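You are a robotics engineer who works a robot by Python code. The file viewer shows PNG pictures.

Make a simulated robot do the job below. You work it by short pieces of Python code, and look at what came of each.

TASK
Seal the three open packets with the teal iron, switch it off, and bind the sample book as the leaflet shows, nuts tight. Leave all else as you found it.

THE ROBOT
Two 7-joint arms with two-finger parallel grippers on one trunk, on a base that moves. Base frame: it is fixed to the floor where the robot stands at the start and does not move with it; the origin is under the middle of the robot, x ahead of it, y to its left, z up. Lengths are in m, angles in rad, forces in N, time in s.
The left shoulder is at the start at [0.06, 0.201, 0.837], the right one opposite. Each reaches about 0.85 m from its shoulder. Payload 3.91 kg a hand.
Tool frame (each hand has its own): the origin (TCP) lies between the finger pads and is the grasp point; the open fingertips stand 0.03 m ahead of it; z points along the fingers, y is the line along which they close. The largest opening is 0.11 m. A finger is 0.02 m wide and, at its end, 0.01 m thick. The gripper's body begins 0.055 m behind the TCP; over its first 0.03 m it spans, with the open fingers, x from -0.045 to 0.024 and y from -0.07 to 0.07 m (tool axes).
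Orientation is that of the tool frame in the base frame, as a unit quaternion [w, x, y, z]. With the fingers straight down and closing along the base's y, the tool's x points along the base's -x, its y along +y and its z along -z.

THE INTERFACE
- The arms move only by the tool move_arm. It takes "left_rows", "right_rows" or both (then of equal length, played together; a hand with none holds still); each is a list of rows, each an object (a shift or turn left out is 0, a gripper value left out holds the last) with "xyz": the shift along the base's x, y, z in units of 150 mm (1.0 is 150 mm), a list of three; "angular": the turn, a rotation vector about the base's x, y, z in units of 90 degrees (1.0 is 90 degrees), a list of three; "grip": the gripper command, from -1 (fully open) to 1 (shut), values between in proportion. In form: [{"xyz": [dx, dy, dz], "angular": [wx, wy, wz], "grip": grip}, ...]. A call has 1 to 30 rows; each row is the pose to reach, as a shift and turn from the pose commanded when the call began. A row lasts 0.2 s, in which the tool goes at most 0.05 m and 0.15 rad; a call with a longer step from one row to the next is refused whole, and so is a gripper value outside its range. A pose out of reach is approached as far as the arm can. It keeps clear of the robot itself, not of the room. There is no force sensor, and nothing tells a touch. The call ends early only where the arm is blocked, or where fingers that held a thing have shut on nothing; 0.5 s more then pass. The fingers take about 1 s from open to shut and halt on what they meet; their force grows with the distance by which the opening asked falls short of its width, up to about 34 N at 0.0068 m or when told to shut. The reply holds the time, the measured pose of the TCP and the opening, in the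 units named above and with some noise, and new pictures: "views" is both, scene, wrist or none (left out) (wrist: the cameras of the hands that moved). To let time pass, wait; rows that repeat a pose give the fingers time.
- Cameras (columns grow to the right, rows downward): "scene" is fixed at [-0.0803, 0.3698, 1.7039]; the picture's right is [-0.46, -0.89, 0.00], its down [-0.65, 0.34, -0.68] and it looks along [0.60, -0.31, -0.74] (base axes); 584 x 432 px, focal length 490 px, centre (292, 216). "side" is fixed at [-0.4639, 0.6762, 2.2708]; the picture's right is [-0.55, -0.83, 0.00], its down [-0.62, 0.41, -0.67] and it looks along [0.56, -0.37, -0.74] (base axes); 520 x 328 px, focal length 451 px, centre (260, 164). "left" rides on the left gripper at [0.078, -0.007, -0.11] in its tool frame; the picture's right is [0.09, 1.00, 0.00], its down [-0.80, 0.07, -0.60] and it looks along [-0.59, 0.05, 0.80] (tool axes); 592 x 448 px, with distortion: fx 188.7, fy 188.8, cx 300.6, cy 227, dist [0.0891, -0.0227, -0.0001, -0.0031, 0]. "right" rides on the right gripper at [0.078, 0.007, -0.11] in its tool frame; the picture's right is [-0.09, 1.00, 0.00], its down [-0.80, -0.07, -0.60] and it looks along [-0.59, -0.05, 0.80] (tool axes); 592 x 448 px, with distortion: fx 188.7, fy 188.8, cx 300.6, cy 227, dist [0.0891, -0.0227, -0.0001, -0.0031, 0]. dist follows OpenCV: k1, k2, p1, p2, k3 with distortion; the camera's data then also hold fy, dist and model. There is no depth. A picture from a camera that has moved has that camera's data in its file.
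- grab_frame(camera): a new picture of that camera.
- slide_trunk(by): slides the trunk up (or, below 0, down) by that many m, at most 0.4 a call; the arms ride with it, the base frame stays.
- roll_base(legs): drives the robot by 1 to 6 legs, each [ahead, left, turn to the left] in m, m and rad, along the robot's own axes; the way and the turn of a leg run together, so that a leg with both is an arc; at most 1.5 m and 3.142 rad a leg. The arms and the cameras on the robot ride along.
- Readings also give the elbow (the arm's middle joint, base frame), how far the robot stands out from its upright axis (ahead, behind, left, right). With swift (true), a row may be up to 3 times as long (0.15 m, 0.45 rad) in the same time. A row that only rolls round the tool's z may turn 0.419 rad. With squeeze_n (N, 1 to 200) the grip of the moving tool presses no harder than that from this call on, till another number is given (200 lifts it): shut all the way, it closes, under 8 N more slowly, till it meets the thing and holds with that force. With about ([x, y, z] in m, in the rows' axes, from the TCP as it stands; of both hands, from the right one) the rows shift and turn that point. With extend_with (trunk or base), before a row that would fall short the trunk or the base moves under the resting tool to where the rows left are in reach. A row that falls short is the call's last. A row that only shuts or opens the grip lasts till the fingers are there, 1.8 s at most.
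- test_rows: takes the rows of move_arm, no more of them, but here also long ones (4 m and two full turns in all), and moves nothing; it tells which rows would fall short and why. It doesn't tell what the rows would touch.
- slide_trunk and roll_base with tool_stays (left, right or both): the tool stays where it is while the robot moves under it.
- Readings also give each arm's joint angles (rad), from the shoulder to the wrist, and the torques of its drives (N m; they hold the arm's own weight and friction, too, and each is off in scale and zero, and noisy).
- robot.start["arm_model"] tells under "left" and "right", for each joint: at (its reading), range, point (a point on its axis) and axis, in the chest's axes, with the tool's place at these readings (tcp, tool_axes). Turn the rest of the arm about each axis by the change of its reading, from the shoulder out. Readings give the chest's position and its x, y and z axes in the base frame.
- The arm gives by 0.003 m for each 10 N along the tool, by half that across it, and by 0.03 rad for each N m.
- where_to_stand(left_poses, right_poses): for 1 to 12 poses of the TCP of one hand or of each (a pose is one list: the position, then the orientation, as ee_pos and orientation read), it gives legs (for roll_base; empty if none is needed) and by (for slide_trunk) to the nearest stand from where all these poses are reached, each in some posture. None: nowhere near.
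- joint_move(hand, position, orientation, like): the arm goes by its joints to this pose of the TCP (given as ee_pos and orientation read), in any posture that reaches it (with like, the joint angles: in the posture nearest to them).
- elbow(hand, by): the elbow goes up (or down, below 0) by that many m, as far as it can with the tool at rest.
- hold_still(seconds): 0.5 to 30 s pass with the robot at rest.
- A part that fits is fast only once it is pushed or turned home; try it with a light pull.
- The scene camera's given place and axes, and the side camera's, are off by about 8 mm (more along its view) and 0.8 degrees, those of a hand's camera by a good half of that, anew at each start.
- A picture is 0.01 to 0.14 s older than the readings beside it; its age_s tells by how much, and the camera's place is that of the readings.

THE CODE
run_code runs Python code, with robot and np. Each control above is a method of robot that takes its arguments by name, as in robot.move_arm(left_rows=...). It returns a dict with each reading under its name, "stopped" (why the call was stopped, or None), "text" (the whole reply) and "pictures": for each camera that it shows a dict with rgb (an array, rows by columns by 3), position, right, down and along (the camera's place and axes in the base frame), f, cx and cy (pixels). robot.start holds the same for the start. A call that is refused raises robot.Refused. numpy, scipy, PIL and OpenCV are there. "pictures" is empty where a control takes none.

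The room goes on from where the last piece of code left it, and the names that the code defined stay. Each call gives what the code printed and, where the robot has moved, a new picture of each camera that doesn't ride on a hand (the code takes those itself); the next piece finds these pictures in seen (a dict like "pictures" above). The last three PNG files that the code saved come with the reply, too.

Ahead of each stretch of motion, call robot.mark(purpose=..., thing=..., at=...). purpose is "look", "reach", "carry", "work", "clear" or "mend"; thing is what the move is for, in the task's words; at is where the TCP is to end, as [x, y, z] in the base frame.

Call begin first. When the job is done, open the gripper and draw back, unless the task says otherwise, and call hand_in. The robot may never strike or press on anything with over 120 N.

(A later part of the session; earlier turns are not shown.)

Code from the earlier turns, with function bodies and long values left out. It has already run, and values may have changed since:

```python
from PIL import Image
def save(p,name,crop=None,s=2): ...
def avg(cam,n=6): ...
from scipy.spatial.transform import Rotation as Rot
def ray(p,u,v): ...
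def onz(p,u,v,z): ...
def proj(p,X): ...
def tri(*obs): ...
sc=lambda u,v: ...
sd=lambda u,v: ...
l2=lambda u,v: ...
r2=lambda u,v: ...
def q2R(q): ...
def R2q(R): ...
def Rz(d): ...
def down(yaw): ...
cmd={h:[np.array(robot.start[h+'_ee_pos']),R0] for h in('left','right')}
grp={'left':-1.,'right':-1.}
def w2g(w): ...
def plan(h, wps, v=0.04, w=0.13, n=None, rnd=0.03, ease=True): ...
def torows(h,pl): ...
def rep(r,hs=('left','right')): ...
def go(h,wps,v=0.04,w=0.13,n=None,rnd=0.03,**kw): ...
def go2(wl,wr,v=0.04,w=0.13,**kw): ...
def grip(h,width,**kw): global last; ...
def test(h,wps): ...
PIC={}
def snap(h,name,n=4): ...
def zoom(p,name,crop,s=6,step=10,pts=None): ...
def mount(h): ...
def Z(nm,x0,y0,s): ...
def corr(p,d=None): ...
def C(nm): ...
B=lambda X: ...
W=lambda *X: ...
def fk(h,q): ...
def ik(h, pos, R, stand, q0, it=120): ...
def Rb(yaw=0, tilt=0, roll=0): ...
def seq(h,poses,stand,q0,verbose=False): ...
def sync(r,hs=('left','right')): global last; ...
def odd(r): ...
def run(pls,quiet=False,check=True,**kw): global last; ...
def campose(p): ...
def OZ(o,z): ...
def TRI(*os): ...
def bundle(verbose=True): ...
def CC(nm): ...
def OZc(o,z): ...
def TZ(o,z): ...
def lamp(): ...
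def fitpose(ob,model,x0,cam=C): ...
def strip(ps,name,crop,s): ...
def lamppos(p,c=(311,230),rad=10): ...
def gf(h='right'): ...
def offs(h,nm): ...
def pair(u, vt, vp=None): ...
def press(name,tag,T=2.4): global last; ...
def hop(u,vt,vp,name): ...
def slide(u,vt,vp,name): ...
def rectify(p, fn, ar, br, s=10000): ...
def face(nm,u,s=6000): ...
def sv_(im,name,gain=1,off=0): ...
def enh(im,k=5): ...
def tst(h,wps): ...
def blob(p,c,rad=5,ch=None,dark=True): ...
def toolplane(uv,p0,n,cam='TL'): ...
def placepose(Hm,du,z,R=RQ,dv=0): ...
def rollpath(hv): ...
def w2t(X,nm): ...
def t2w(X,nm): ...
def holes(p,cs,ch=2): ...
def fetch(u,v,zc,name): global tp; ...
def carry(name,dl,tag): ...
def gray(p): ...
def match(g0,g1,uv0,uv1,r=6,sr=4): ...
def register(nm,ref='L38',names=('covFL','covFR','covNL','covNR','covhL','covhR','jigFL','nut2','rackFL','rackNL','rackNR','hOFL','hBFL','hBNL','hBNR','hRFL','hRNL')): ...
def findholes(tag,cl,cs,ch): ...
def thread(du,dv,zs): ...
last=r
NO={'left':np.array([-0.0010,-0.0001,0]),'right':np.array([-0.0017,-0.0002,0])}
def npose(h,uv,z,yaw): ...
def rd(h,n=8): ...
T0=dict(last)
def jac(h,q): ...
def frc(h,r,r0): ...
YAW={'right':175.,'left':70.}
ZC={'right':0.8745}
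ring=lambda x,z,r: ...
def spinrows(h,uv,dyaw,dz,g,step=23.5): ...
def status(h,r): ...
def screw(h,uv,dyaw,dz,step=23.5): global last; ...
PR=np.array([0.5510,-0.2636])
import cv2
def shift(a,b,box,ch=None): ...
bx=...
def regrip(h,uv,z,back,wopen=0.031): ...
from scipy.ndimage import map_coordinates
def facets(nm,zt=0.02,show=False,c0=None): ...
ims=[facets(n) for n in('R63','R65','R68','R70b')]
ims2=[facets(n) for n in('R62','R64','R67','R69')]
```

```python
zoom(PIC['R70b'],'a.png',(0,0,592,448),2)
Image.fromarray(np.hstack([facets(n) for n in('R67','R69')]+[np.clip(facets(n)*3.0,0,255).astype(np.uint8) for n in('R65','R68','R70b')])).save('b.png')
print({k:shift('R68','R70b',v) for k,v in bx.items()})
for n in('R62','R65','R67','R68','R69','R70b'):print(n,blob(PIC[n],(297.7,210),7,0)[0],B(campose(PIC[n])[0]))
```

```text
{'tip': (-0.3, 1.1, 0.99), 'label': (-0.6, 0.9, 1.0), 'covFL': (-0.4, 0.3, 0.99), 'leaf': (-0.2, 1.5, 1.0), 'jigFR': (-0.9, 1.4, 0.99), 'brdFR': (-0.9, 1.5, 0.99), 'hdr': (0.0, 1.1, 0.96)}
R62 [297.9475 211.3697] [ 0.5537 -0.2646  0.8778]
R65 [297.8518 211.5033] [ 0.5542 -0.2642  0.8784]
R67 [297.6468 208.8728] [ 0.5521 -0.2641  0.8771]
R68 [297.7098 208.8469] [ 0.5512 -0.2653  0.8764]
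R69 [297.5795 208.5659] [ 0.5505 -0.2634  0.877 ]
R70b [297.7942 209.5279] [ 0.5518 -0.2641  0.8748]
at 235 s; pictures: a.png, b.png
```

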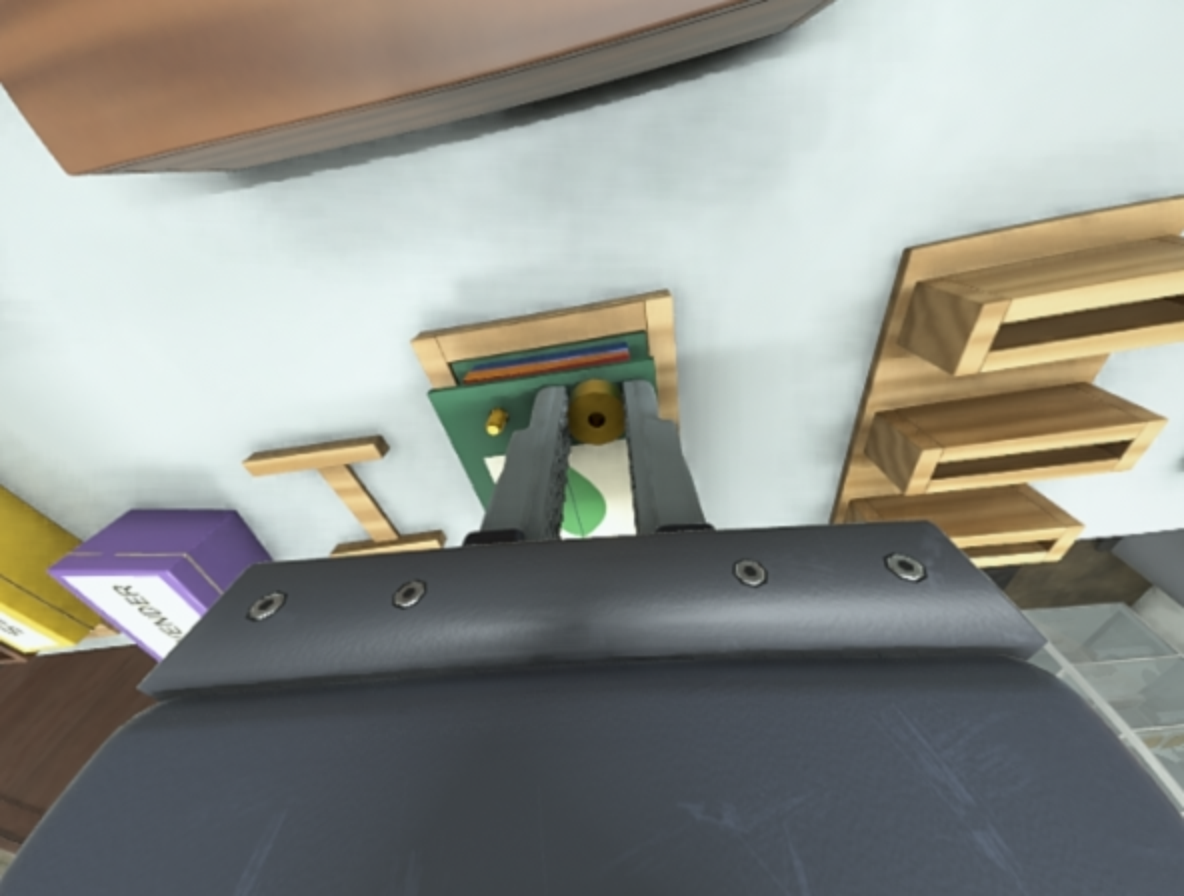

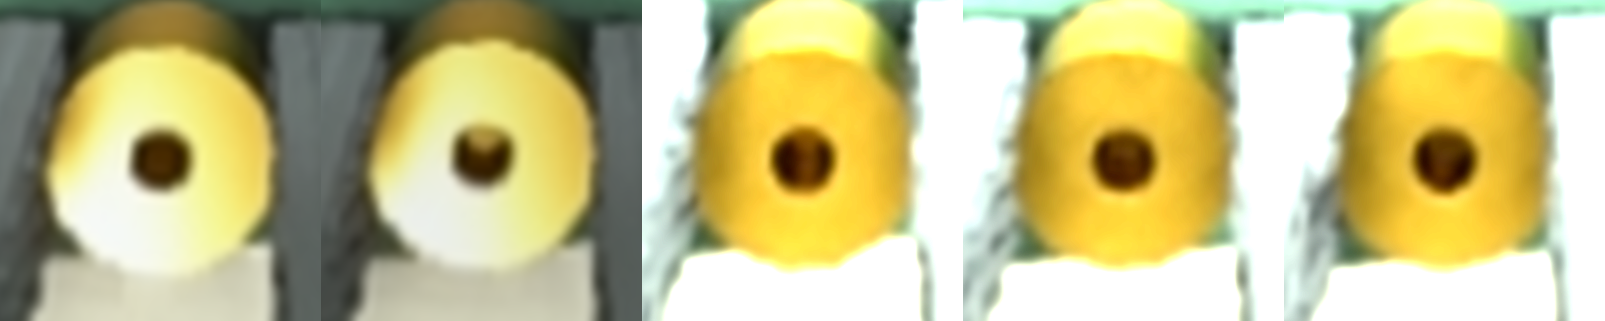

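```python
from scipy.optimize import least_squares
def gray(nm): 
    a=np.asarray(PIC[nm]['rgb']).astype(np.float32).mean(2);a=np.log(a+10);a=a-cv2.GaussianBlur(a,(0,0),6)
    return np.clip(a*120+128,0,255).astype(np.uint8)
FE=[(453,124,.806),(493,152,.84),(478,187,.84),(583,210,.84),(463,225,.84),(452,247,.84),(541,263,.84),(36,87,.855),(122,231,.808),(190,218,.805),(220,266,.805),(25,286,.85),(117,255,.80),(333,146,.805),(207,169,.808),(590,99,.803)]
def relpose(ref,nm):
    p0=np.array([f[:2] for f in FE],np.float32);c=C(ref)
    X=np.array([onz(c,u,v,z) for u,v,z in FE])
    p1,st,er=cv2.calcOpticalFlowPyrLK(gray(ref),gray(nm),p0,None,winSize=(13,13),maxLevel=2)
    t0=campose(PIC[ref])[0]
    def mk(x):
        q=dict(c);Rr=Rot.from_rotvec(x[3:]);q['position']=t0+x[:3]+Rr.apply(np.array(c['position'])-t0)
        for k in('right','down','along'):q[k]=Rr.apply(c[k])
        return q
    s=least_squares(lambda x:(proj(mk(x),X)-p1).ravel(),np.zeros(6),loss='soft_l1',f_scale=.15,x_scale=[1e-3]*3+[5e-3]*3)
    return s.x,np.std(s.fun),mk(s.x)
for n in('R62','R65','R66','R67','R68','R69','R70','R70b'):
    x,e,q=relpose('R68',n)
    tp=blob(PIC[n],np.array([246.2,213.6])+shift('R68',n,(241,206,253,218))[:2],4.5,1,dark=False)[0];hl=blob(PIC[n],(297.7,210),7,0)[0]
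    print(n,'d mm',np.round(B(x[:3])*1e3,2),'rot',np.round(B(x[3:]),4),'e',round(e,2),'tip',np.round(B(onz(q,*tp,.8535))[:2]*1e3,1),'hole',np.round(B(onz(q,*hl,.855))[:2]*1e3,1))
```

```text
R62 d mm [ 2.73 -0.59  1.18] rot [-0.0045 -0.0002  0.0009] e 0.73 tip [ 552.7 -226.3] hole [ 549.6 -265.2]
R65 d mm [2.34 0.05 0.11] rot [-0.0009  0.0038  0.002 ] e 1.34 tip [ 552.  -225.6] hole [ 549.7 -264.6]
R66 d mm [ 3.25 -0.23 -0.47] rot [-0.0029 -0.0005  0.0018] e 0.87 tip [ 552.6 -225.2] hole [ 549.7 -264.6]
R67 d mm [ 0.61 -0.7   1.04] rot [-0.0007 -0.0019  0.0028] e 2.48 tip [ 552.4 -226.6] hole [ 549.8 -265.5]
R68 d mm [-0.02 -0.01 -0.03] rot [ 0.0001 -0.0001  0.    ] e 0.01 tip [ 551.6 -225.7] hole [ 549.8 -264.9]
R69 d mm [-0.81  0.16  0.06] rot [-0.006   0.0022  0.0027] e 0.72 tip [ 551.6 -225.9] hole [ 549.2 -264.8]
R70 d mm [ 0.45 -0.66 -1.08] rot [-0.0026 -0.0048  0.    ] e 4.92 tip [ 551.9 -226.5] hole [ 550.5 -265.7]
R70b d mm [ 0.45 -0.66 -1.08] rot [-0.0026 -0.0048  0.    ] e 4.94 tip [ 551.9 -226.5] hole [ 550.4 -265.7]
at 235 s; pictures: none, as the robot has not moved
```

```python
PL=np.array([0.5520,-0.2250])
for y0 in(175,160,145,130,115):
    rows=[];
    for yaw,z in[(y0,.915),(y0,.877)]+[(y0-a,.877) for a in(90,180,270,330,345,360,375,390)]:
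        p,R=npose('left',PL,z,yaw);rows.append({'xyz':[float(x) for x in (p-cmd['left'][0])/.15],'angular':[0,0,(yaw-70)/90]})
    print(y0,robot.test_rows(left_rows=rows)['text'][:400],'\n')
```

```text
175 left hand would fall short: row 1, 2, 3, 4, 5, 6, 7, 8, 9, 10 (row 1: the arm would meet the other arm; short by 0.069 m and 0.367 rad; the last pose is in reach with the trunk moved by -0.3 m; with extend_with the robot looks for a place from which the rows are in reach) 

160 left hand would fall short: row 1, 2, 3, 4, 5, 6, 7, 8, 9, 10 (row 1: the arm would meet the other arm; short by 0.059 m and 0.279 rad; the last pose is in reach with the trunk moved by -0.3 m; with extend_with the robot looks for a place from which the rows are in reach) 

145 left hand would fall short: row 1, 2, 3, 4, 5, 6, 7, 8, 9, 10 (row 1: the arm would meet the other arm; short by 0.049 m and 0.192 rad; the last pose is in reach with the trunk moved by -0.3 m; with extend_with the robot looks for a place from which the rows are in reach) 

130 left hand would fall short: row 1, 2, 3, 4, 5, 6, 7, 8, 9, 10 (row 1: the arm would meet the other arm; short by 0.102 m and 0.314 rad; the last pose is in reach with the trunk moved by -0.3 m; with extend_with the robot looks for a place from which the rows are in reach) 

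115 left hand would fall short: row 1, 2, 3, 4, 5, 6, 7, 8, 9, 10 (row 1: the arm would meet the other arm; short by 0.111 m and 0.262 rad; the last pose is in reach with the trunk moved by -0.3 m; with extend_with the robot looks for a place from which the rows are in reach)
at 235 s; pictures: scene, side
```

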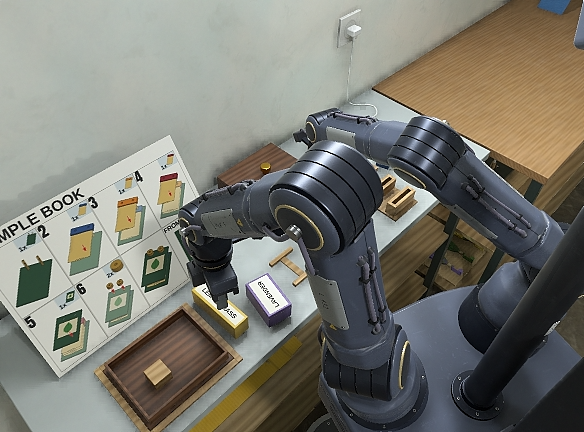

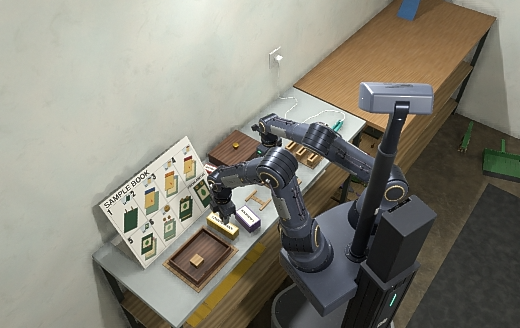

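```python
pk=W(0.43,-0.60,1.0)
robot.mark(purpose='clear',thing='nut',at=[float(x) for x in pk])
p,R=npose('right',PR,0.8748,YAW['right'])
run({'right':[(p,R,w2g(0.034))]},quiet=True);print(last['right_gripper_width'])
assert last['right_gripper_width']>0.028
pl_,Rl=npose('left',PL,0.915,115)
wr=[(W(PR[0],PR[1],0.915),Rb(-180)),(W(0.53,-0.36,0.97),Rb(-150)),(pk,Rb(-75))]
wl=[(W(0.48,0.09,0.94),Rb(95)),(W(0.545,-0.19,0.94),Rb(112)),(pl_,Rl)]
robot.mark(purpose='carry',thing='nut',at=[float(x) for x in pl_])
r=go2(wl,wr)
YAW['left']=115.
print(r['text'])
snap('left','L71');snap('scene','S71')
zoom(PIC['L71'],'a.png',(220,120,380,260),7)
offs('left','L71')
```

```text
0.0346
left t 240.8 pos [0.5953, -0.0372, 0.916] err mm [-0.3 -0.3  1. ] rot err [ 0.006 -0.001 -0.006] w 0.0211 
   q [-0.932, 0.976, -0.923, 1.529, 0.443, 1.035, 2.33] tq [-3.26, -9.83, -2.79, -6.47, -0.31, 0.11, -0.02]
right t 240.8 pos [0.5997, -0.4308, 1.0008] err mm [ 0.  -0.3  0.8] rot err [-0.005  0.003 -0.003] w 0.0346 
   q [-0.393, 0.562, -0.826, 1.41, 0.072, 1.211, 0.637] tq [-4.75, -7.69, -0.84, -7.78, -0.03, 0.01, 0.04]
time: 240.8
left_ee_pos: [0.5953, -0.0372, 0.916]
left_orientation: [-0.003, 0.918, -0.396, -0.001]
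left_gripper_width: 0.0211
left_joint angles: [-0.932, 0.976, -0.923, 1.529, 0.443, 1.035, 2.33]
left_joint torques: [-3.26, -9.83, -2.79, -6.47, -0.31, 0.11, -0.02]
left_elbow: [0.3238, -0.0407, 1.2792]
right_ee_pos: [0.5997, -0.4308, 1.0008]
right_orientation: [0.0, 0.473, 0.881, -0.003]
right_gripper_width: 0.0346
right_joint angles: [-0.393, 0.562, -0.826, 1.41, 0.072, 1.211, 0.637]
right_joint torques: [-4.75, -7.69, -0.84, -7.78, -0.03, 0.01, 0.04]
right_elbow: [0.3248, -0.3266, 1.3171]
left joints allow a turn about the tool's z of: [6.283, -1.047]
right joints allow a turn about the tool's z of: [2.967, -4.014]
trunk travel left (down, up): [-0.469, 0.121]
robot x, y, heading: [0.0956, -0.0949, 0.001]
stands out: [0.583, 0.287, 0.297, 0.387]
chest position: [0.0977, -0.0938, 1.0245]
chest axes: [[1.0, 0.0, -0.0022], [0.0, 1.0, 0.0008], [0.0022, -0.0008, 1.0]]
left ee-cmd [-0.3845 -0.1486  1.    ] cam-cmd [0.2753 0.2553 1.0651] [ 0.0037 -0.0048 -0.0025]
at 241 s; pictures: scene, side, a.png
```

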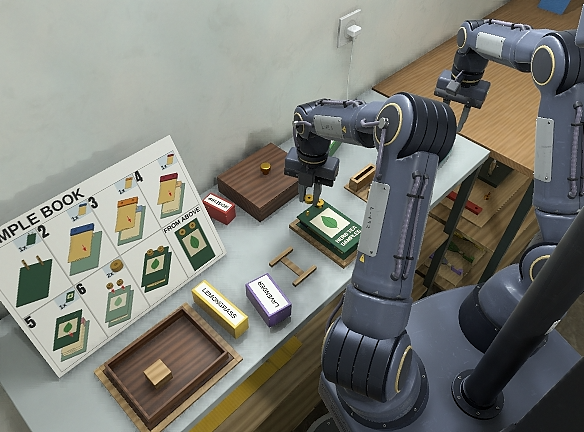

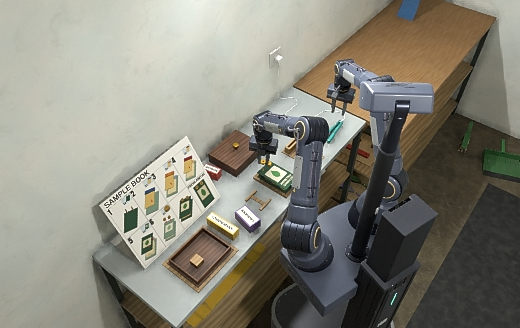

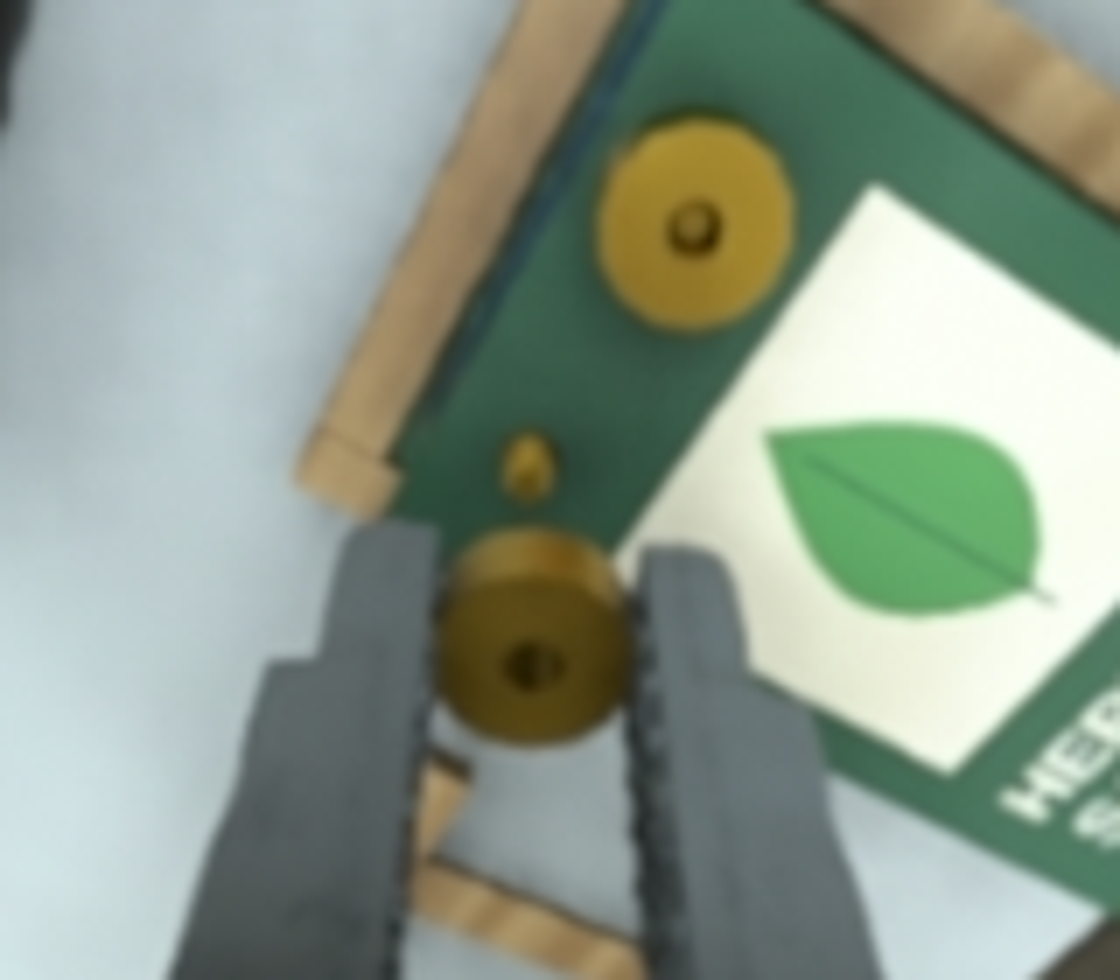

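```python
zoom(PIC['L71'],'a.png',(265,130,345,235),10)
z=Z('L71',220,120,7)
oN=z(694,226);oT=z(527,483)
for zt in(.061,.063,.065):
    a=TZ(oN,zt-.003);b=TZ(oT,zt);print(zt,a,b,np.linalg.norm((a-b)[:2]))
print(OZ(oN,.855),OZ(oT,.852),OZc(oN,.854),OZc(oT,.851))
zoom(PIC['S71'],'b.png',(280,175,380,275),9)
```

```text
0.061 [0.0348 0.0154 0.058 ] [-0.     -0.0012  0.061 ] 0.038656377761734646
0.063 [0.0343 0.0157 0.06  ] [-0.001  -0.0012  0.063 ] 0.03912397709540171
0.065 [0.0338 0.016  0.062 ] [-0.0019 -0.0011  0.065 ] 0.039591578190750806
[ 0.5529 -0.263   0.855 ] [ 0.5533 -0.2236  0.852 ] [ 0.5524 -0.2635  0.854 ] [ 0.5528 -0.2242  0.851 ]
at 241 s; pictures: a.png, b.png
```

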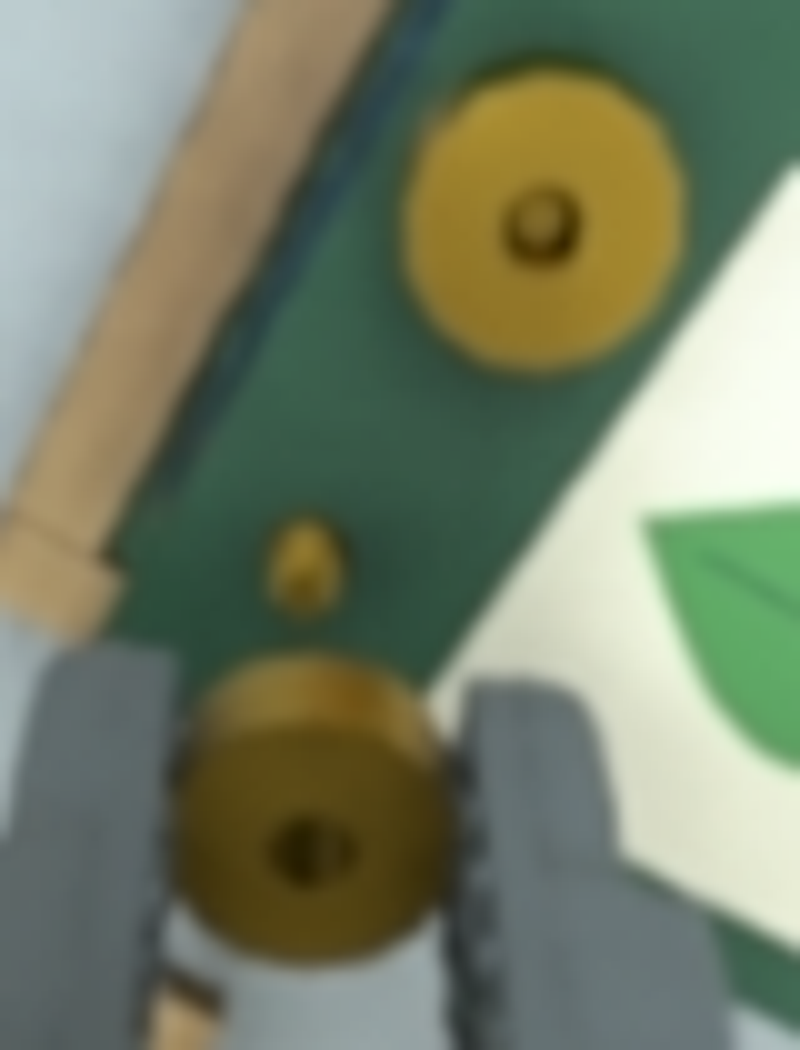

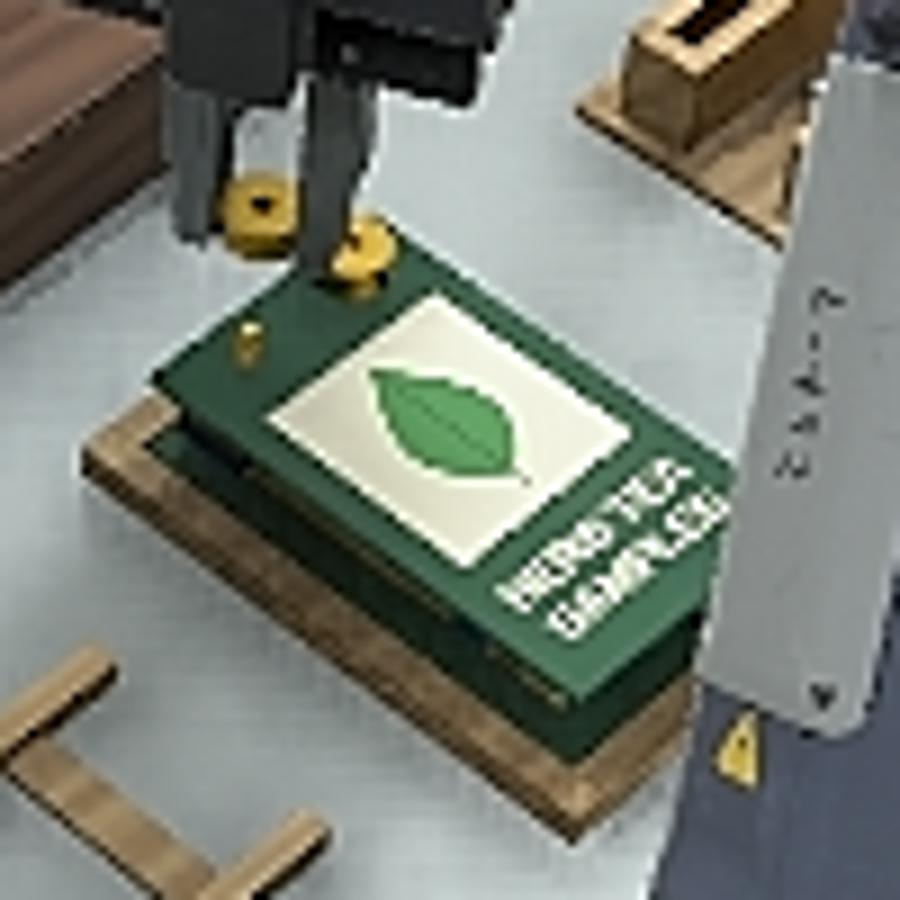

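```python
PL=np.array([0.5528,-0.2242])
y0=150.
rows=[]
for yaw,z in[(y0,.89),(y0,.877)]+[(y0-a,.877) for a in(90,180,270,330,360,380,400,420)]:
    p,R=npose('left',PL,z,yaw);rows.append({'xyz':[float(x) for x in (p-cmd['left'][0])/.15],'angular':[0,0,(yaw-115)/90]})
print(robot.test_rows(left_rows=rows)['text'][:300])
p,R=npose('left',PL,0.886,y0)
robot.mark(purpose='carry',thing='nut',at=[float(x) for x in npose('left',PL,0.875,y0)[0]])
go('left',[(p,R)],v=0.015);YAW['left']=y0;ZC['left']=0.886
T0R=T0;T0=dict(last)
snap('left','L72')
zoom(PIC['L72'],'a.png',(220,120,380,260),7)
c=proj(C('L72'),np.array([W(0.5527,-0.2632,.855)]))[0];c=blob(PIC['L72'],c,7,0)[0];print(c,OZ(('L72',*c),.855),OZc(('L72',*c),.854))
offs('left','L72')
```

```text
left hand would fall short: row 10 (row 10: joint 7 at its end (1 is at the shoulder); short by 0.002 m and 0.244 rad; another posture of the arm reaches the last pose; with extend_with the robot looks for a place from which the rows are in reach)
left t 242.5 pos [0.596, -0.0358, 0.8861] err mm [-0.5 -0.4  0.1] rot err [0.004 0.002 0.001] w 0.0211 
   q [-0.953, 1.089, -1.019, 1.548, 0.614, 1.023, 2.82] tq [-2.85, -10.07, -3.47, -5.51, -0.08, 0.12, 0.0]
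[345.0734 187.926 ] [ 0.5496 -0.2632  0.855 ] [ 0.5506 -0.265   0.854 ]
left ee-cmd [-0.5566 -0.2089  0.1   ] cam-cmd [-1.2047  1.6938  0.7912] [ 0.0048  0.0004 -0.0012]
at 242 s; pictures: scene, side, a.png
```

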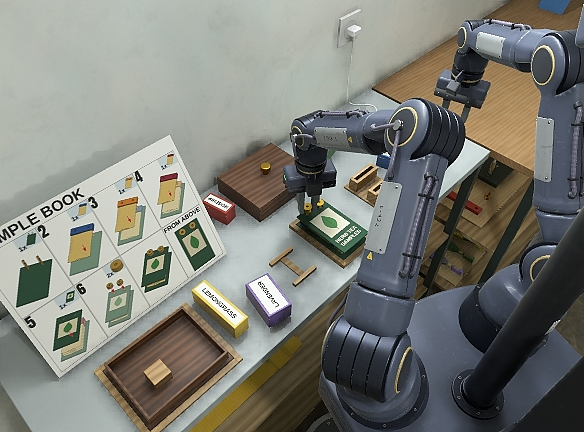

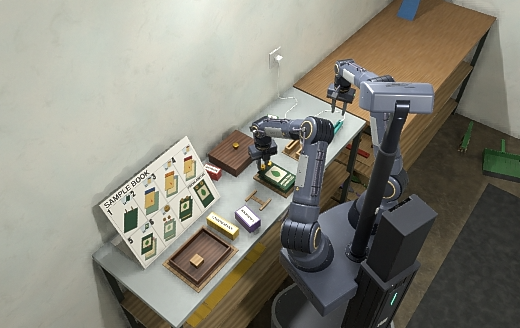

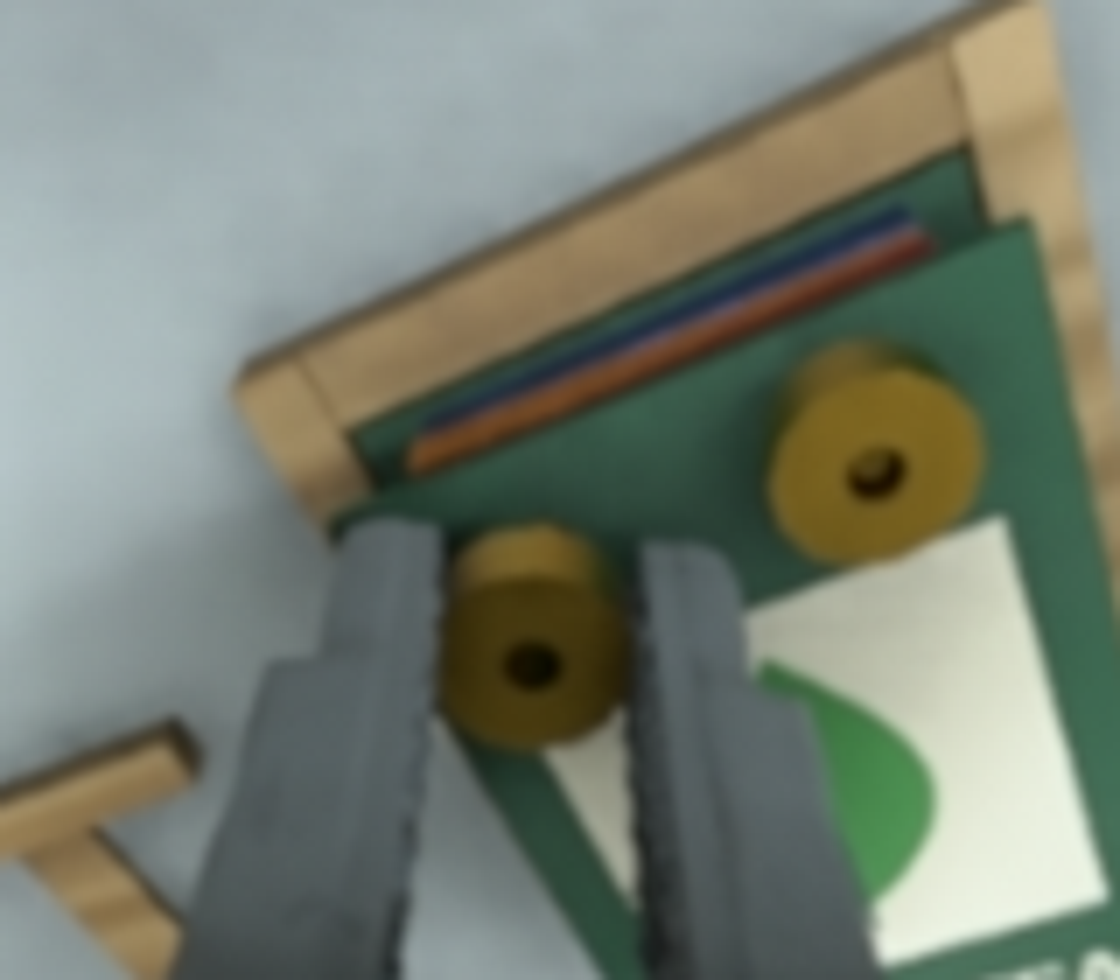

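```python
a,b=Z('L71',220,120,7),Z('L72',220,120,7)
for nm,o1,o2 in(('nut',a(694,226),b(875,470)),('label',a(875,181),b(1003,516)),('leaf',a(762,432),b(760,657))):
    X,e=tri((CC('L71'),*o1[1:]),(CC('L72'),*o2[1:]));print(nm,B(X),e,TRI(o1,o2))
PL=np.array([0.5524,-0.2240])
for zc,n in((0.8775,2),(0.875,1),(0.8725,1),(0.8705,1)):
    p,R=npose('left',PL,zc,150);ZC['left']=zc
    r=go('left',[(p,R)],n=n,quiet=True)
    r,F,t7=status('left',r)
    if F[2]<-3.5: break
snap('left','L73')
zoom(PIC['L73'],'a.png',(220,120,380,260),7)
print(blob(PIC['L73'],(295.4,214.3),7,0)[0])
```

```text
nut [ 0.5534 -0.2645  0.8576] [0.0004 0.0004] (array([ 0.5534, -0.2633,  0.8593]), array([0.6, 0.6]))
label [ 0.534  -0.2773  0.8439] [0.0003 0.0003] (array([ 0.5341, -0.276 ,  0.8454]), array([0.7, 0.7]))
leaf [ 0.5269 -0.2443  0.8431] [0.0004 0.0004] (array([ 0.5274, -0.2433,  0.8455]), array([0.5, 0.5]))
t 243.2 yaw 150 zc 0.8775 z 0.8771 err [ 0.1 -0.8 -0.4] rot [ 0.001  0.006 -0.003] F [1.2 1.6 0.5] t7 -0.03 q7 2.812 w 0.0211 None {}
t 243.6 yaw 150 zc 0.8750 z 0.8765 err [-0.2 -0.3  1.5] rot [ 0.003  0.008 -0.001] F [ 3.   0.1 -0.4] t7 0.03 q7 2.813 w 0.021 None {}
t 244.0 yaw 150 zc 0.8725 z 0.8764 err [-0.4 -0.2  3.9] rot [0.007 0.005 0.001] F [ 1.9 -0.5 -6.4] t7 0.08 q7 2.813 w 0.021 None {}
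[297.6224 214.7698]
at 244 s; pictures: scene, side, a.png
```

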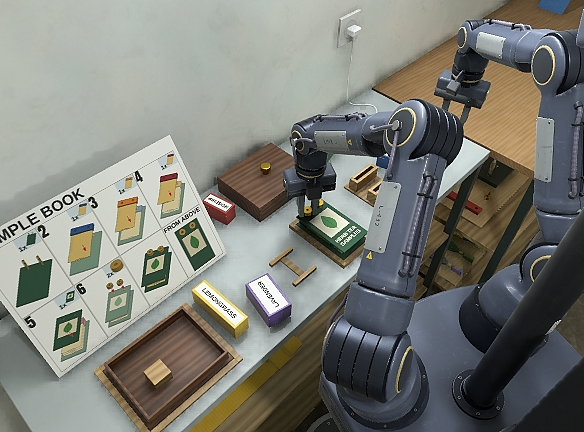

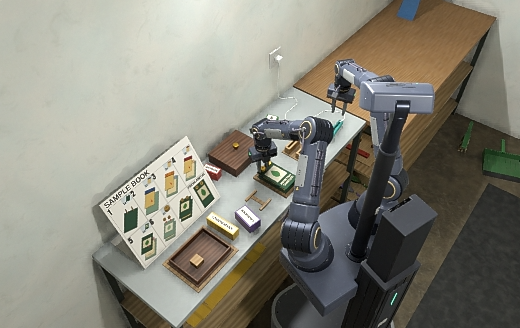

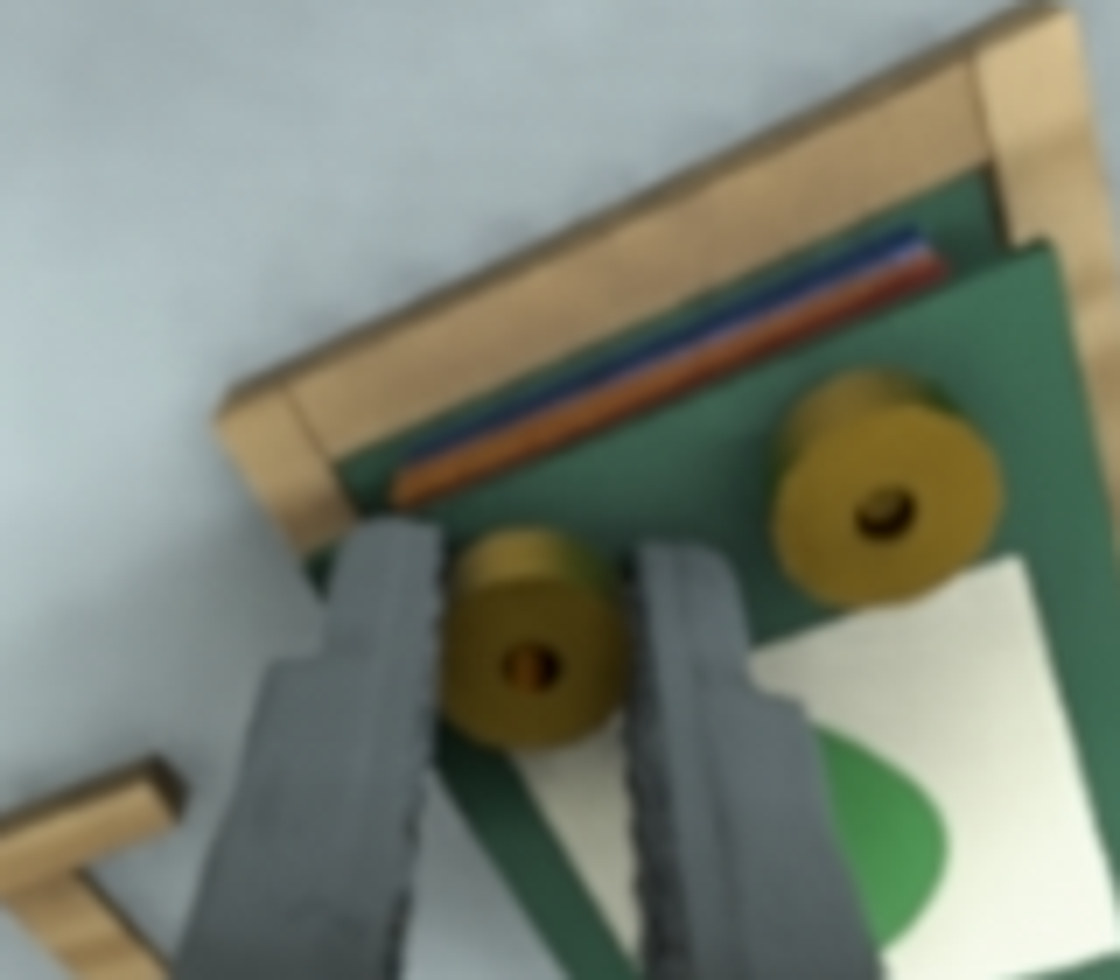

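```python
robot.mark(purpose='work',thing='nut',at=[float(x) for x in npose('left',PL,0.875,120)[0]])
ZC['left']=0.8738
screw('left',PL,-390,-0.0013)
snap('left','L74')
zoom(PIC['L74'],'a.png',(220,120,380,260),7)
print(last['text'])
```

```text
t 248.0 yaw -240 zc 0.8725 z 0.8744 err [-0.2  1.1  1.9] rot [0.001 0.002 0.001] F [-1.8 -1.9  2.7] t7 -0.01 q7 -2.957 w 0.0203 None {}
time: 248.0
left_ee_pos: [0.5952, -0.0348, 0.8744]
left_orientation: [0.0, 0.936, -0.352, -0.001]
left_gripper_width: 0.0203
left_joint angles: [0.017, 0.899, 0.541, 1.559, -0.857, 1.105, -2.957]
left_joint torques: [-3.02, -9.49, 2.22, -4.32, -0.47, 0.13, -0.01]
left_elbow: [0.4199, 0.1824, 1.2226]
right_ee_pos: [0.5995, -0.4307, 1.0013]
right_orientation: [0.0, 0.473, 0.881, -0.003]
right_gripper_width: 0.0346
right_joint angles: [-0.391, 0.562, -0.826, 1.41, 0.072, 1.21, 0.635]
right_joint torques: [-4.64, -7.88, -0.94, -7.52, -0.04, -0.03, 0.03]
right_elbow: [0.3248, -0.3266, 1.3171]
left joints allow a turn about the tool's z of: [0.175, -6.283]
trunk travel left (down, up): [-0.469, 0.121]
robot x, y, heading: [0.0956, -0.0949, 0.001]
stands out: [0.588, 0.287, 0.353, 0.387]
chest position: [0.0987, -0.0931, 1.025]
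chest axes: [[1.0, 0.0, -0.002], [0.0, 1.0, 0.0004], [0.002, -0.0004, 1.0]]
at 248 s; pictures: scene, side, a.png
```

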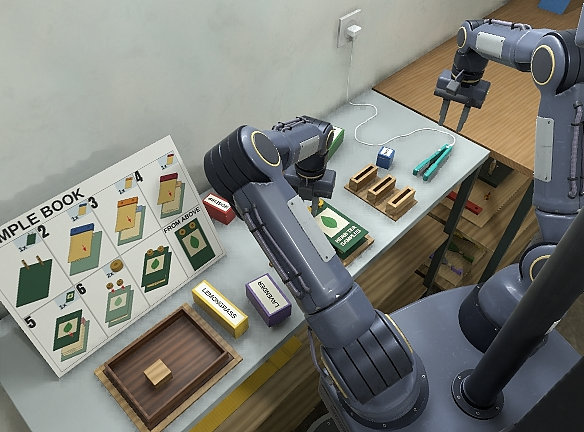

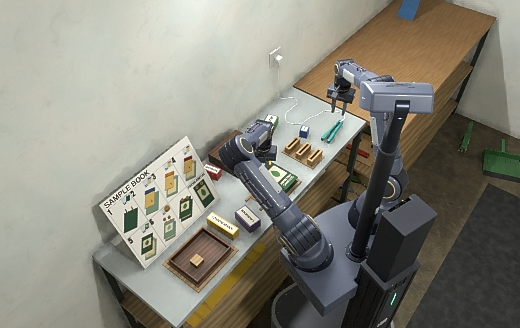

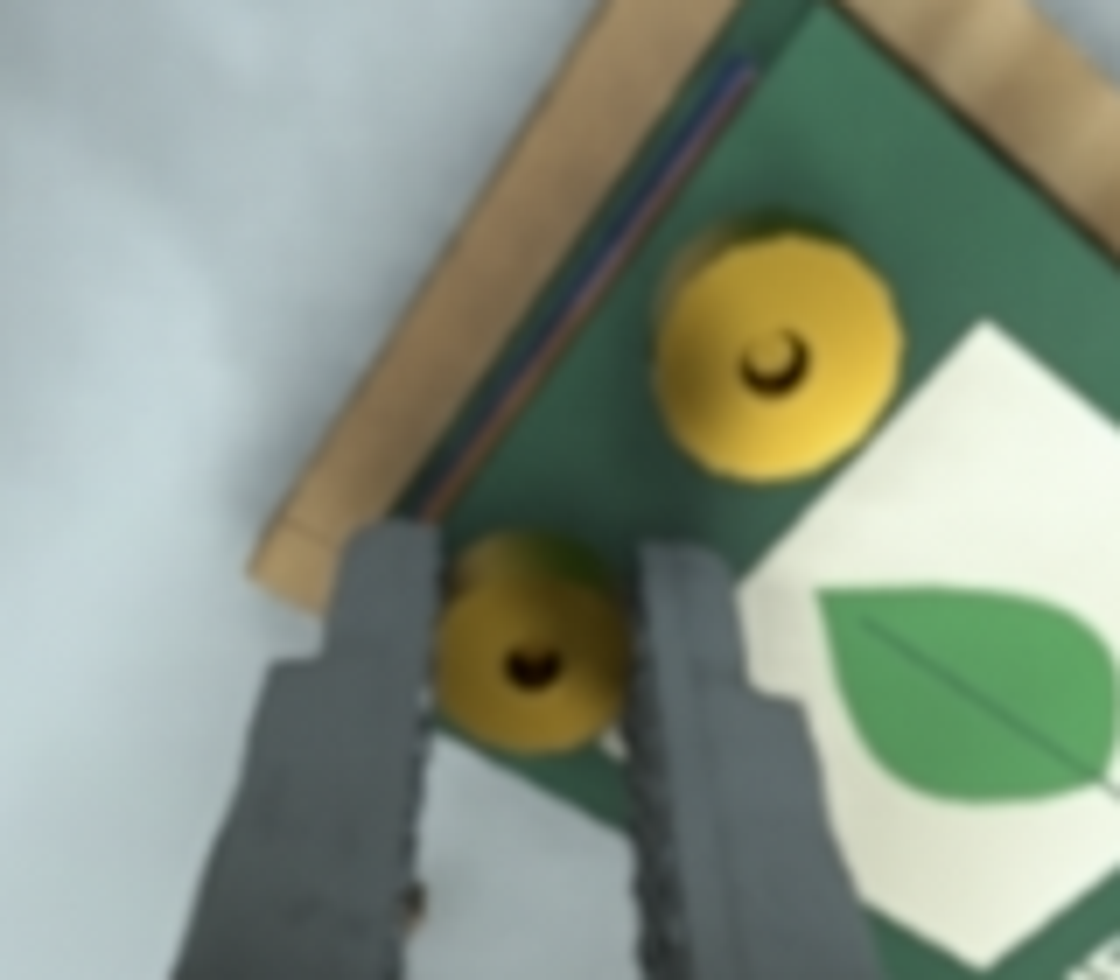

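```python
def outline(nm,c,zt=.857,pic=None,f=lambda a:a[...,0]-a[...,2]*.0):
    pc=pic or C(nm);X=onz(pc,c[0],c[1],zt);a=f(np.asarray(PIC[nm]['rgb']).astype(float))
    th=np.radians(np.arange(0,360,1.5));rr=np.linspace(.008,.0145,131);out=[];amp=[]
    for t in th:
        P=X+np.outer(rr,W(np.cos(t),np.sin(t),0));uv=proj(pc,P);pr=map_coordinates(a,[uv[:,1],uv[:,0]],order=3)
        g=np.abs(np.gradient(pr));k=g.argmax();w=np.clip(g-.5*g[k],0,None)*(np.abs(np.arange(131)-k)<20);out.append((rr*w).sum()/w.sum());amp.append(g[k])
    return th,np.array(out),np.array(amp)
def harm(th,r,amp,ns=(8,10,12,14,16,18,20,24)):
    from scipy.ndimage import gaussian_filter1d
    d=r-gaussian_filter1d(r,9,mode='wrap');d=np.clip(d,-3e-4,3e-4);w=np.minimum(amp/np.median(amp),1)**2
    o={}
    for n in ns:
        z=2*(w*d*np.exp(1j*n*th)).sum()/w.sum();o[n]=(round(abs(z)*1e6),round(float(np.degrees(np.angle(z))/n),1))
    return o
for nm,c in(('L71',(694,226)),('L72',(875,470)),('L73',(885,510)),('L74',(775,360))):
    th,r,amp=outline(nm,Z(nm,220,120,7)(*c)[1:]);print(nm,round(np.median(r),4),harm(th,r,amp))
```

```text
L71 0.0114 {8: (70, 2.1), 10: (44, 0.2), 12: (11, 5.6), 14: (53, -5.4), 16: (16, 7.9), 18: (25, 8.4), 20: (18, 7.3), 24: (6, -6.8)}
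L72 0.0114 {8: (83, -0.2), 10: (102, -2.0), 12: (13, -6.8), 14: (28, -7.9), 16: (27, 8.2), 18: (6, -3.3), 20: (11, -6.5), 24: (23, -1.9)}
L73 0.0113 {8: (85, -0.6), 10: (91, -2.3), 12: (8, 14.2), 14: (28, -12.1), 16: (19, 9.2), 18: (18, -3.5), 20: (15, -2.9), 24: (4, 1.4)}
L74 0.0113 {8: (21, 19.7), 10: (7, 11.5), 12: (12, 8.0), 14: (78, -4.8), 16: (2, -8.2), 18: (15, 4.1), 20: (11, -7.7), 24: (1, 2.4)}
at 248 s; pictures: none, as the robot has not moved
```

```python
import matplotlib
```

```text
Traceback (most recent call last):
  File "code116", line 1, in <module>
    import matplotlib
ModuleNotFoundError: No module named 'matplotlib'
at 248 s; pictures: none, as the robot has not moved
```

```python
def heldphase(nm,c):
    h=PIC[nm]['cam'];pt=C('TR' if h=='right' else 'TL')
    th,r,amp=outline(nm,c,0.0195,pic=pt,f=lambda a:a[...,0]-a[...,2])
    th2,r2,amp2=outline(nm,c,0.0195,pic=pt,f=lambda a:a[...,0])
    print(nm,round(np.median(r),4),harm(th,r,amp,(12,14,16)),harm(th2,r2,amp2,(12,14,16)))
for nm,c in(('R57',(296.8,211.7)),('R58',(297.7,211.4)),('R62',(297.9,211.4)),('R63',(297.9,211.4)),('R64',(297.9,211.4)),('R65',(297.9,211.4)),('R66',(297.8,213)),('R67',(297.7,208.9)),('R68',(297.7,208.9)),('R69',(297.6,208)),('R70b',(297.8,209.5)),('L57',(297.4,215.3)),('L58',(295.4,214.3)),('L71',(295.4,214.3)),('L72',(295.4,214.3)),('L73',(295.4,214.5)),('L74',(295.6,214.8))):heldphase(nm,c)
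```

```text
R57 0.0114 {12: (25, 12.4), 14: (45, -8.1), 16: (6, -4.4)} {12: (15, -12.3), 14: (51, -6.9), 16: (11, -2.0)}
R58 0.0113 {12: (27, -8.9), 14: (31, -9.8), 16: (15, 6.1)} {12: (83, 8.0), 14: (81, -4.0), 16: (118, 9.1)}
R62 0.0116 {12: (38, -7.9), 14: (41, -12.2), 16: (7, -3.2)} {12: (47, -6.6), 14: (41, -10.3), 16: (19, -7.9)}
R63 0.0113 {12: (39, -7.3), 14: (24, -9.0), 16: (20, 10.5)} {12: (53, 14.6), 14: (46, -10.6), 16: (77, 10.3)}
R64 0.0114 {12: (32, -0.5), 14: (25, -10.3), 16: (7, 7.3)} {12: (20, -9.3), 14: (47, -4.9), 16: (8, -3.2)}
R65 0.0111 {12: (25, -14.5), 14: (31, -12.4), 16: (11, -8.9)} {12: (61, -8.2), 14: (18, -10.8), 16: (63, 9.3)}
R66 0.0115 {12: (76, 14.7), 14: (66, 11.4), 16: (26, 4.2)} {12: (31, 1.0), 14: (68, -8.4), 16: (18, 2.3)}
R67 0.0115 {12: (39, -2.5), 14: (48, -11.5), 16: (9, 8.1)} {12: (8, 12.6), 14: (67, -10.1), 16: (22, -5.2)}
R68 0.011 {12: (19, 1.9), 14: (8, 9.0), 16: (32, -4.8)} {12: (67, -10.6), 14: (57, 11.4), 16: (25, -2.7)}
R69 0.0115 {12: (33, -5.9), 14: (20, -10.2), 16: (22, 8.3)} {12: (29, -12.5), 14: (62, -10.4), 16: (4, 2.7)}
R70b 0.011 {12: (27, 10.5), 14: (44, 9.4), 16: (21, -0.6)} {12: (38, -5.9), 14: (68, 12.6), 16: (71, 5.3)}
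L57 0.0113 {12: (1, 2.5), 14: (40, 3.3), 16: (10, -2.9)} {12: (28, 4.7), 14: (51, 4.2), 16: (40, -9.9)}
L58 0.0114 {12: (20, 3.5), 14: (29, 3.8), 16: (16, -10.2)} {12: (37, -12.2), 14: (162, 3.0), 16: (98, 10.6)}
L71 0.011 {12: (14, 3.1), 14: (13, 0.7), 16: (14, 7.3)} {12: (73, 11.4), 14: (31, -3.3), 16: (75, -3.6)}
L72 0.0112 {12: (63, 2.9), 14: (33, 0.0), 16: (26, 4.9)} {12: (113, 7.6), 14: (32, 7.6), 16: (74, -6.3)}
L73 0.0113 {12: (21, -0.0), 14: (21, 5.8), 16: (5, -2.3)} {12: (58, 7.1), 14: (47, 9.8), 16: (27, -9.8)}
L74 0.0114 {12: (51, 9.2), 14: (36, 1.5), 16: (22, 8.7)} {12: (152, -12.1), 14: (29, 2.8), 16: (57, -1.6)}
at 248 s; pictures: none, as the robot has not moved
```

```python
def rewind(h,uv,z,back,wopen=0.030,lift=0.015,uv0=None):
    global last
    g=w2g(wopen);rows=[{'grip':g}];y0=YAW[h];uv0=uv if uv0 is None else uv0
    def row(uv,zz,a):
        p,R=npose(h,uv,zz,y0+a);rows.append({'xyz':[float(x) for x in (p-cmd[h][0])/.15],'angular':[0,0,float(a/90)],'grip':g});return p,R
    row(uv0,z+lift*.6,5);row(uv0,z+lift,13)
    n=int(np.ceil((back-26)/23.9))
    for i in range(1,n+1): row(uv0,z+lift,13+(back-26)*i/n)
    row(uv,z+lift*.6,back-5);p,R=row(uv,z,back)
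    t=robot.test_rows(**{h+'_rows':rows})['text']
    if not t.startswith('every row is in reach'): print(t);raise RuntimeError('not in reach; nothing moved')
    r=robot.move_arm(**{h+'_rows':rows});last=r;cmd[h]=[p,R];YAW[h]+=back;ZC[h]=z;grp[h]=g
    o=status(h,r)
    if r['stopped']: raise RuntimeError('stopped')
    return o
NO['left']=np.zeros(3);PL=np.array([0.5524,-0.2239])
robot.mark(purpose='work',thing='nut',at=[float(x) for x in npose('left',PL,0.875,120)[0]])
rewind('left',PL,0.8752,360)
snap('left','L75')
zoom(PIC['L75'],'a.png',(220,120,380,260),7)
```

```text
t 252.6 yaw 120 zc 0.8752 z 0.8763 err [0.3 1.2 1.1] rot [0.004 0.    0.003] F [-0.5 -1.2 -0.1] t7 -0.05 q7 2.398 w 0.0305 None {}
at 253 s; pictures: scene, side, a.png
```

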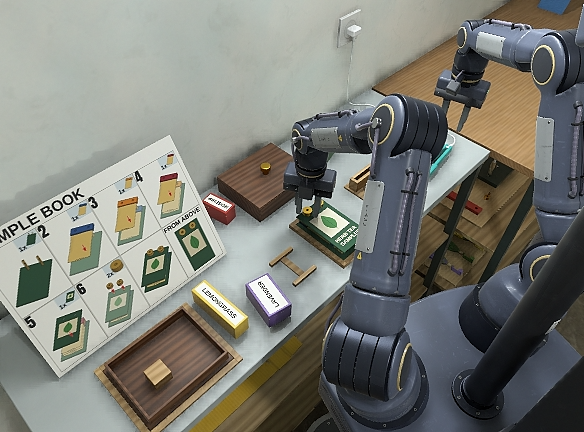

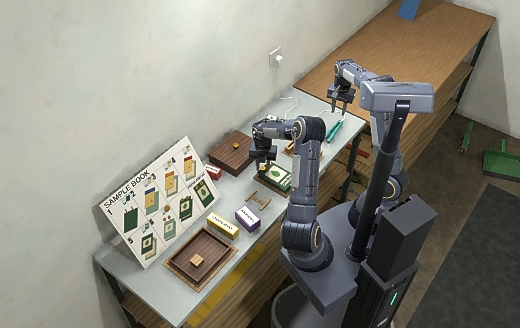

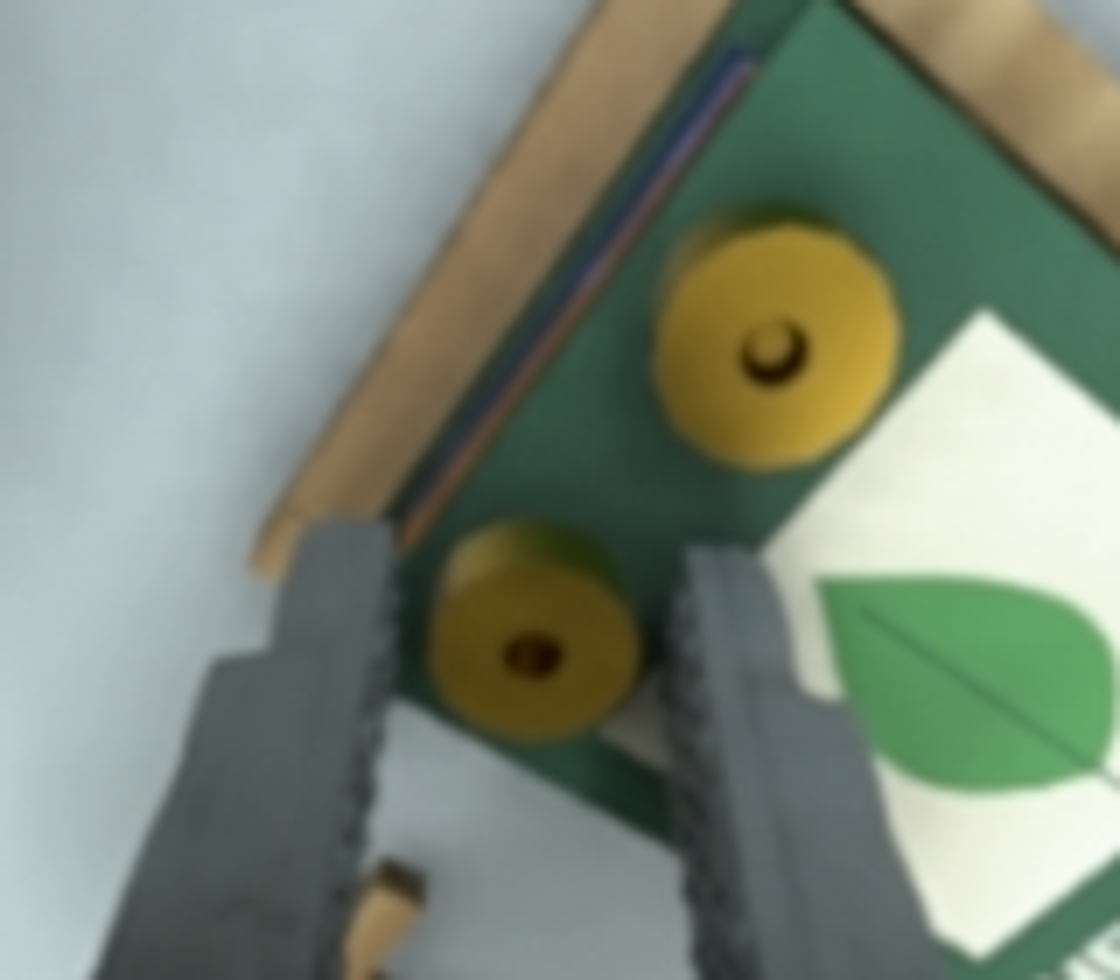

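```python
heldphase('L75',Z('L75',220,120,7)(533,655)[1:])
grip('left',0);status('left',last);snap('left','L76_0')
for i in range(4):
    r,F,t7=screw('left',PL,-90,-0.0008 if i==0 else -0.0004);snap('left',f'L76_{i+1}')
    if abs(t7)>0.25: break
ns=[f'L76_{k}' for k in range(i+2)]
for n in ns: heldphase(n,(295.6,213.1))
strip([PIC[n] for n in ns],'a.png',(268,183,324,239),6)
zoom(PIC[ns[-1]],'b.png',(220,120,380,260),7)
```

```text
L75 0.0114 {12: (33, 2.2), 14: (29, 8.3), 16: (17, 4.8)} {12: (33, 4.9), 14: (33, 11.6), 16: (28, -7.3)}
left t 253.4 width 0.0203 None
t 253.4 yaw 120 zc 0.8752 z 0.8759 err [0.2 1.  0.7] rot [ 0.007  0.002 -0.007] F [-1.2 -0.7 -0.4] t7 0.02 q7 2.391 w 0.0203 None {}
t 254.6 yaw 30 zc 0.8744 z 0.8752 err [-0.2  0.8  0.8] rot [ 0.002 -0.005 -0.003] F [-1.3 -1.7 -1.1] t7 -0.02 q7 1.126 w 0.0203 None {}
t 256.1 yaw -60 zc 0.8740 z 0.8750 err [-0.1  0.4  1. ] rot [-0.003 -0.001 -0.009] F [-0.5 -0.4  0.3] t7 0.0 q7 -0.176 w 0.0201 None {}
t 257.2 yaw -150 zc 0.8736 z 0.8748 err [-0.7  0.6  1.2] rot [-0.004  0.    -0.005] F [-2.   1.5  2.5] t7 0.01 q7 -1.527 w 0.0201 None {}
t 258.4 yaw -240 zc 0.8732 z 0.8744 err [0.  0.2 1.2] rot [-0.002  0.001 -0.005] F [-0.3 -0.4  4.6] t7 -0.05 q7 -2.951 w 0.0201 None {}
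L76_0 0.0113 {12: (40, 4.1), 14: (23, 12.3), 16: (17, 2.9)} {12: (67, -9.8), 14: (58, 4.6), 16: (41, -6.4)}
L76_1 0.011 {12: (13, 3.7), 14: (45, 10.9), 16: (2, 6.1)} {12: (75, 8.2), 14: (61, -11.9), 16: (46, 5.7)}
L76_2 0.0113 {12: (17, 6.3), 14: (34, 10.6), 16: (25, -1.5)} {12: (33, 13.0), 14: (71, 8.4), 16: (11, -4.0)}
L76_3 0.0111 {12: (37, 12.6), 14: (41, 11.8), 16: (28, -4.4)} {12: (41, -0.3), 14: (32, -4.1), 16: (36, 8.0)}
L76_4 0.0114 {12: (39, 5.8), 14: (20, 9.7), 16: (5, -10.9)} {12: (37, -9.8), 14: (38, -10.8), 16: (50, -3.4)}
at 258 s; pictures: scene, side, a.png, b.png
```

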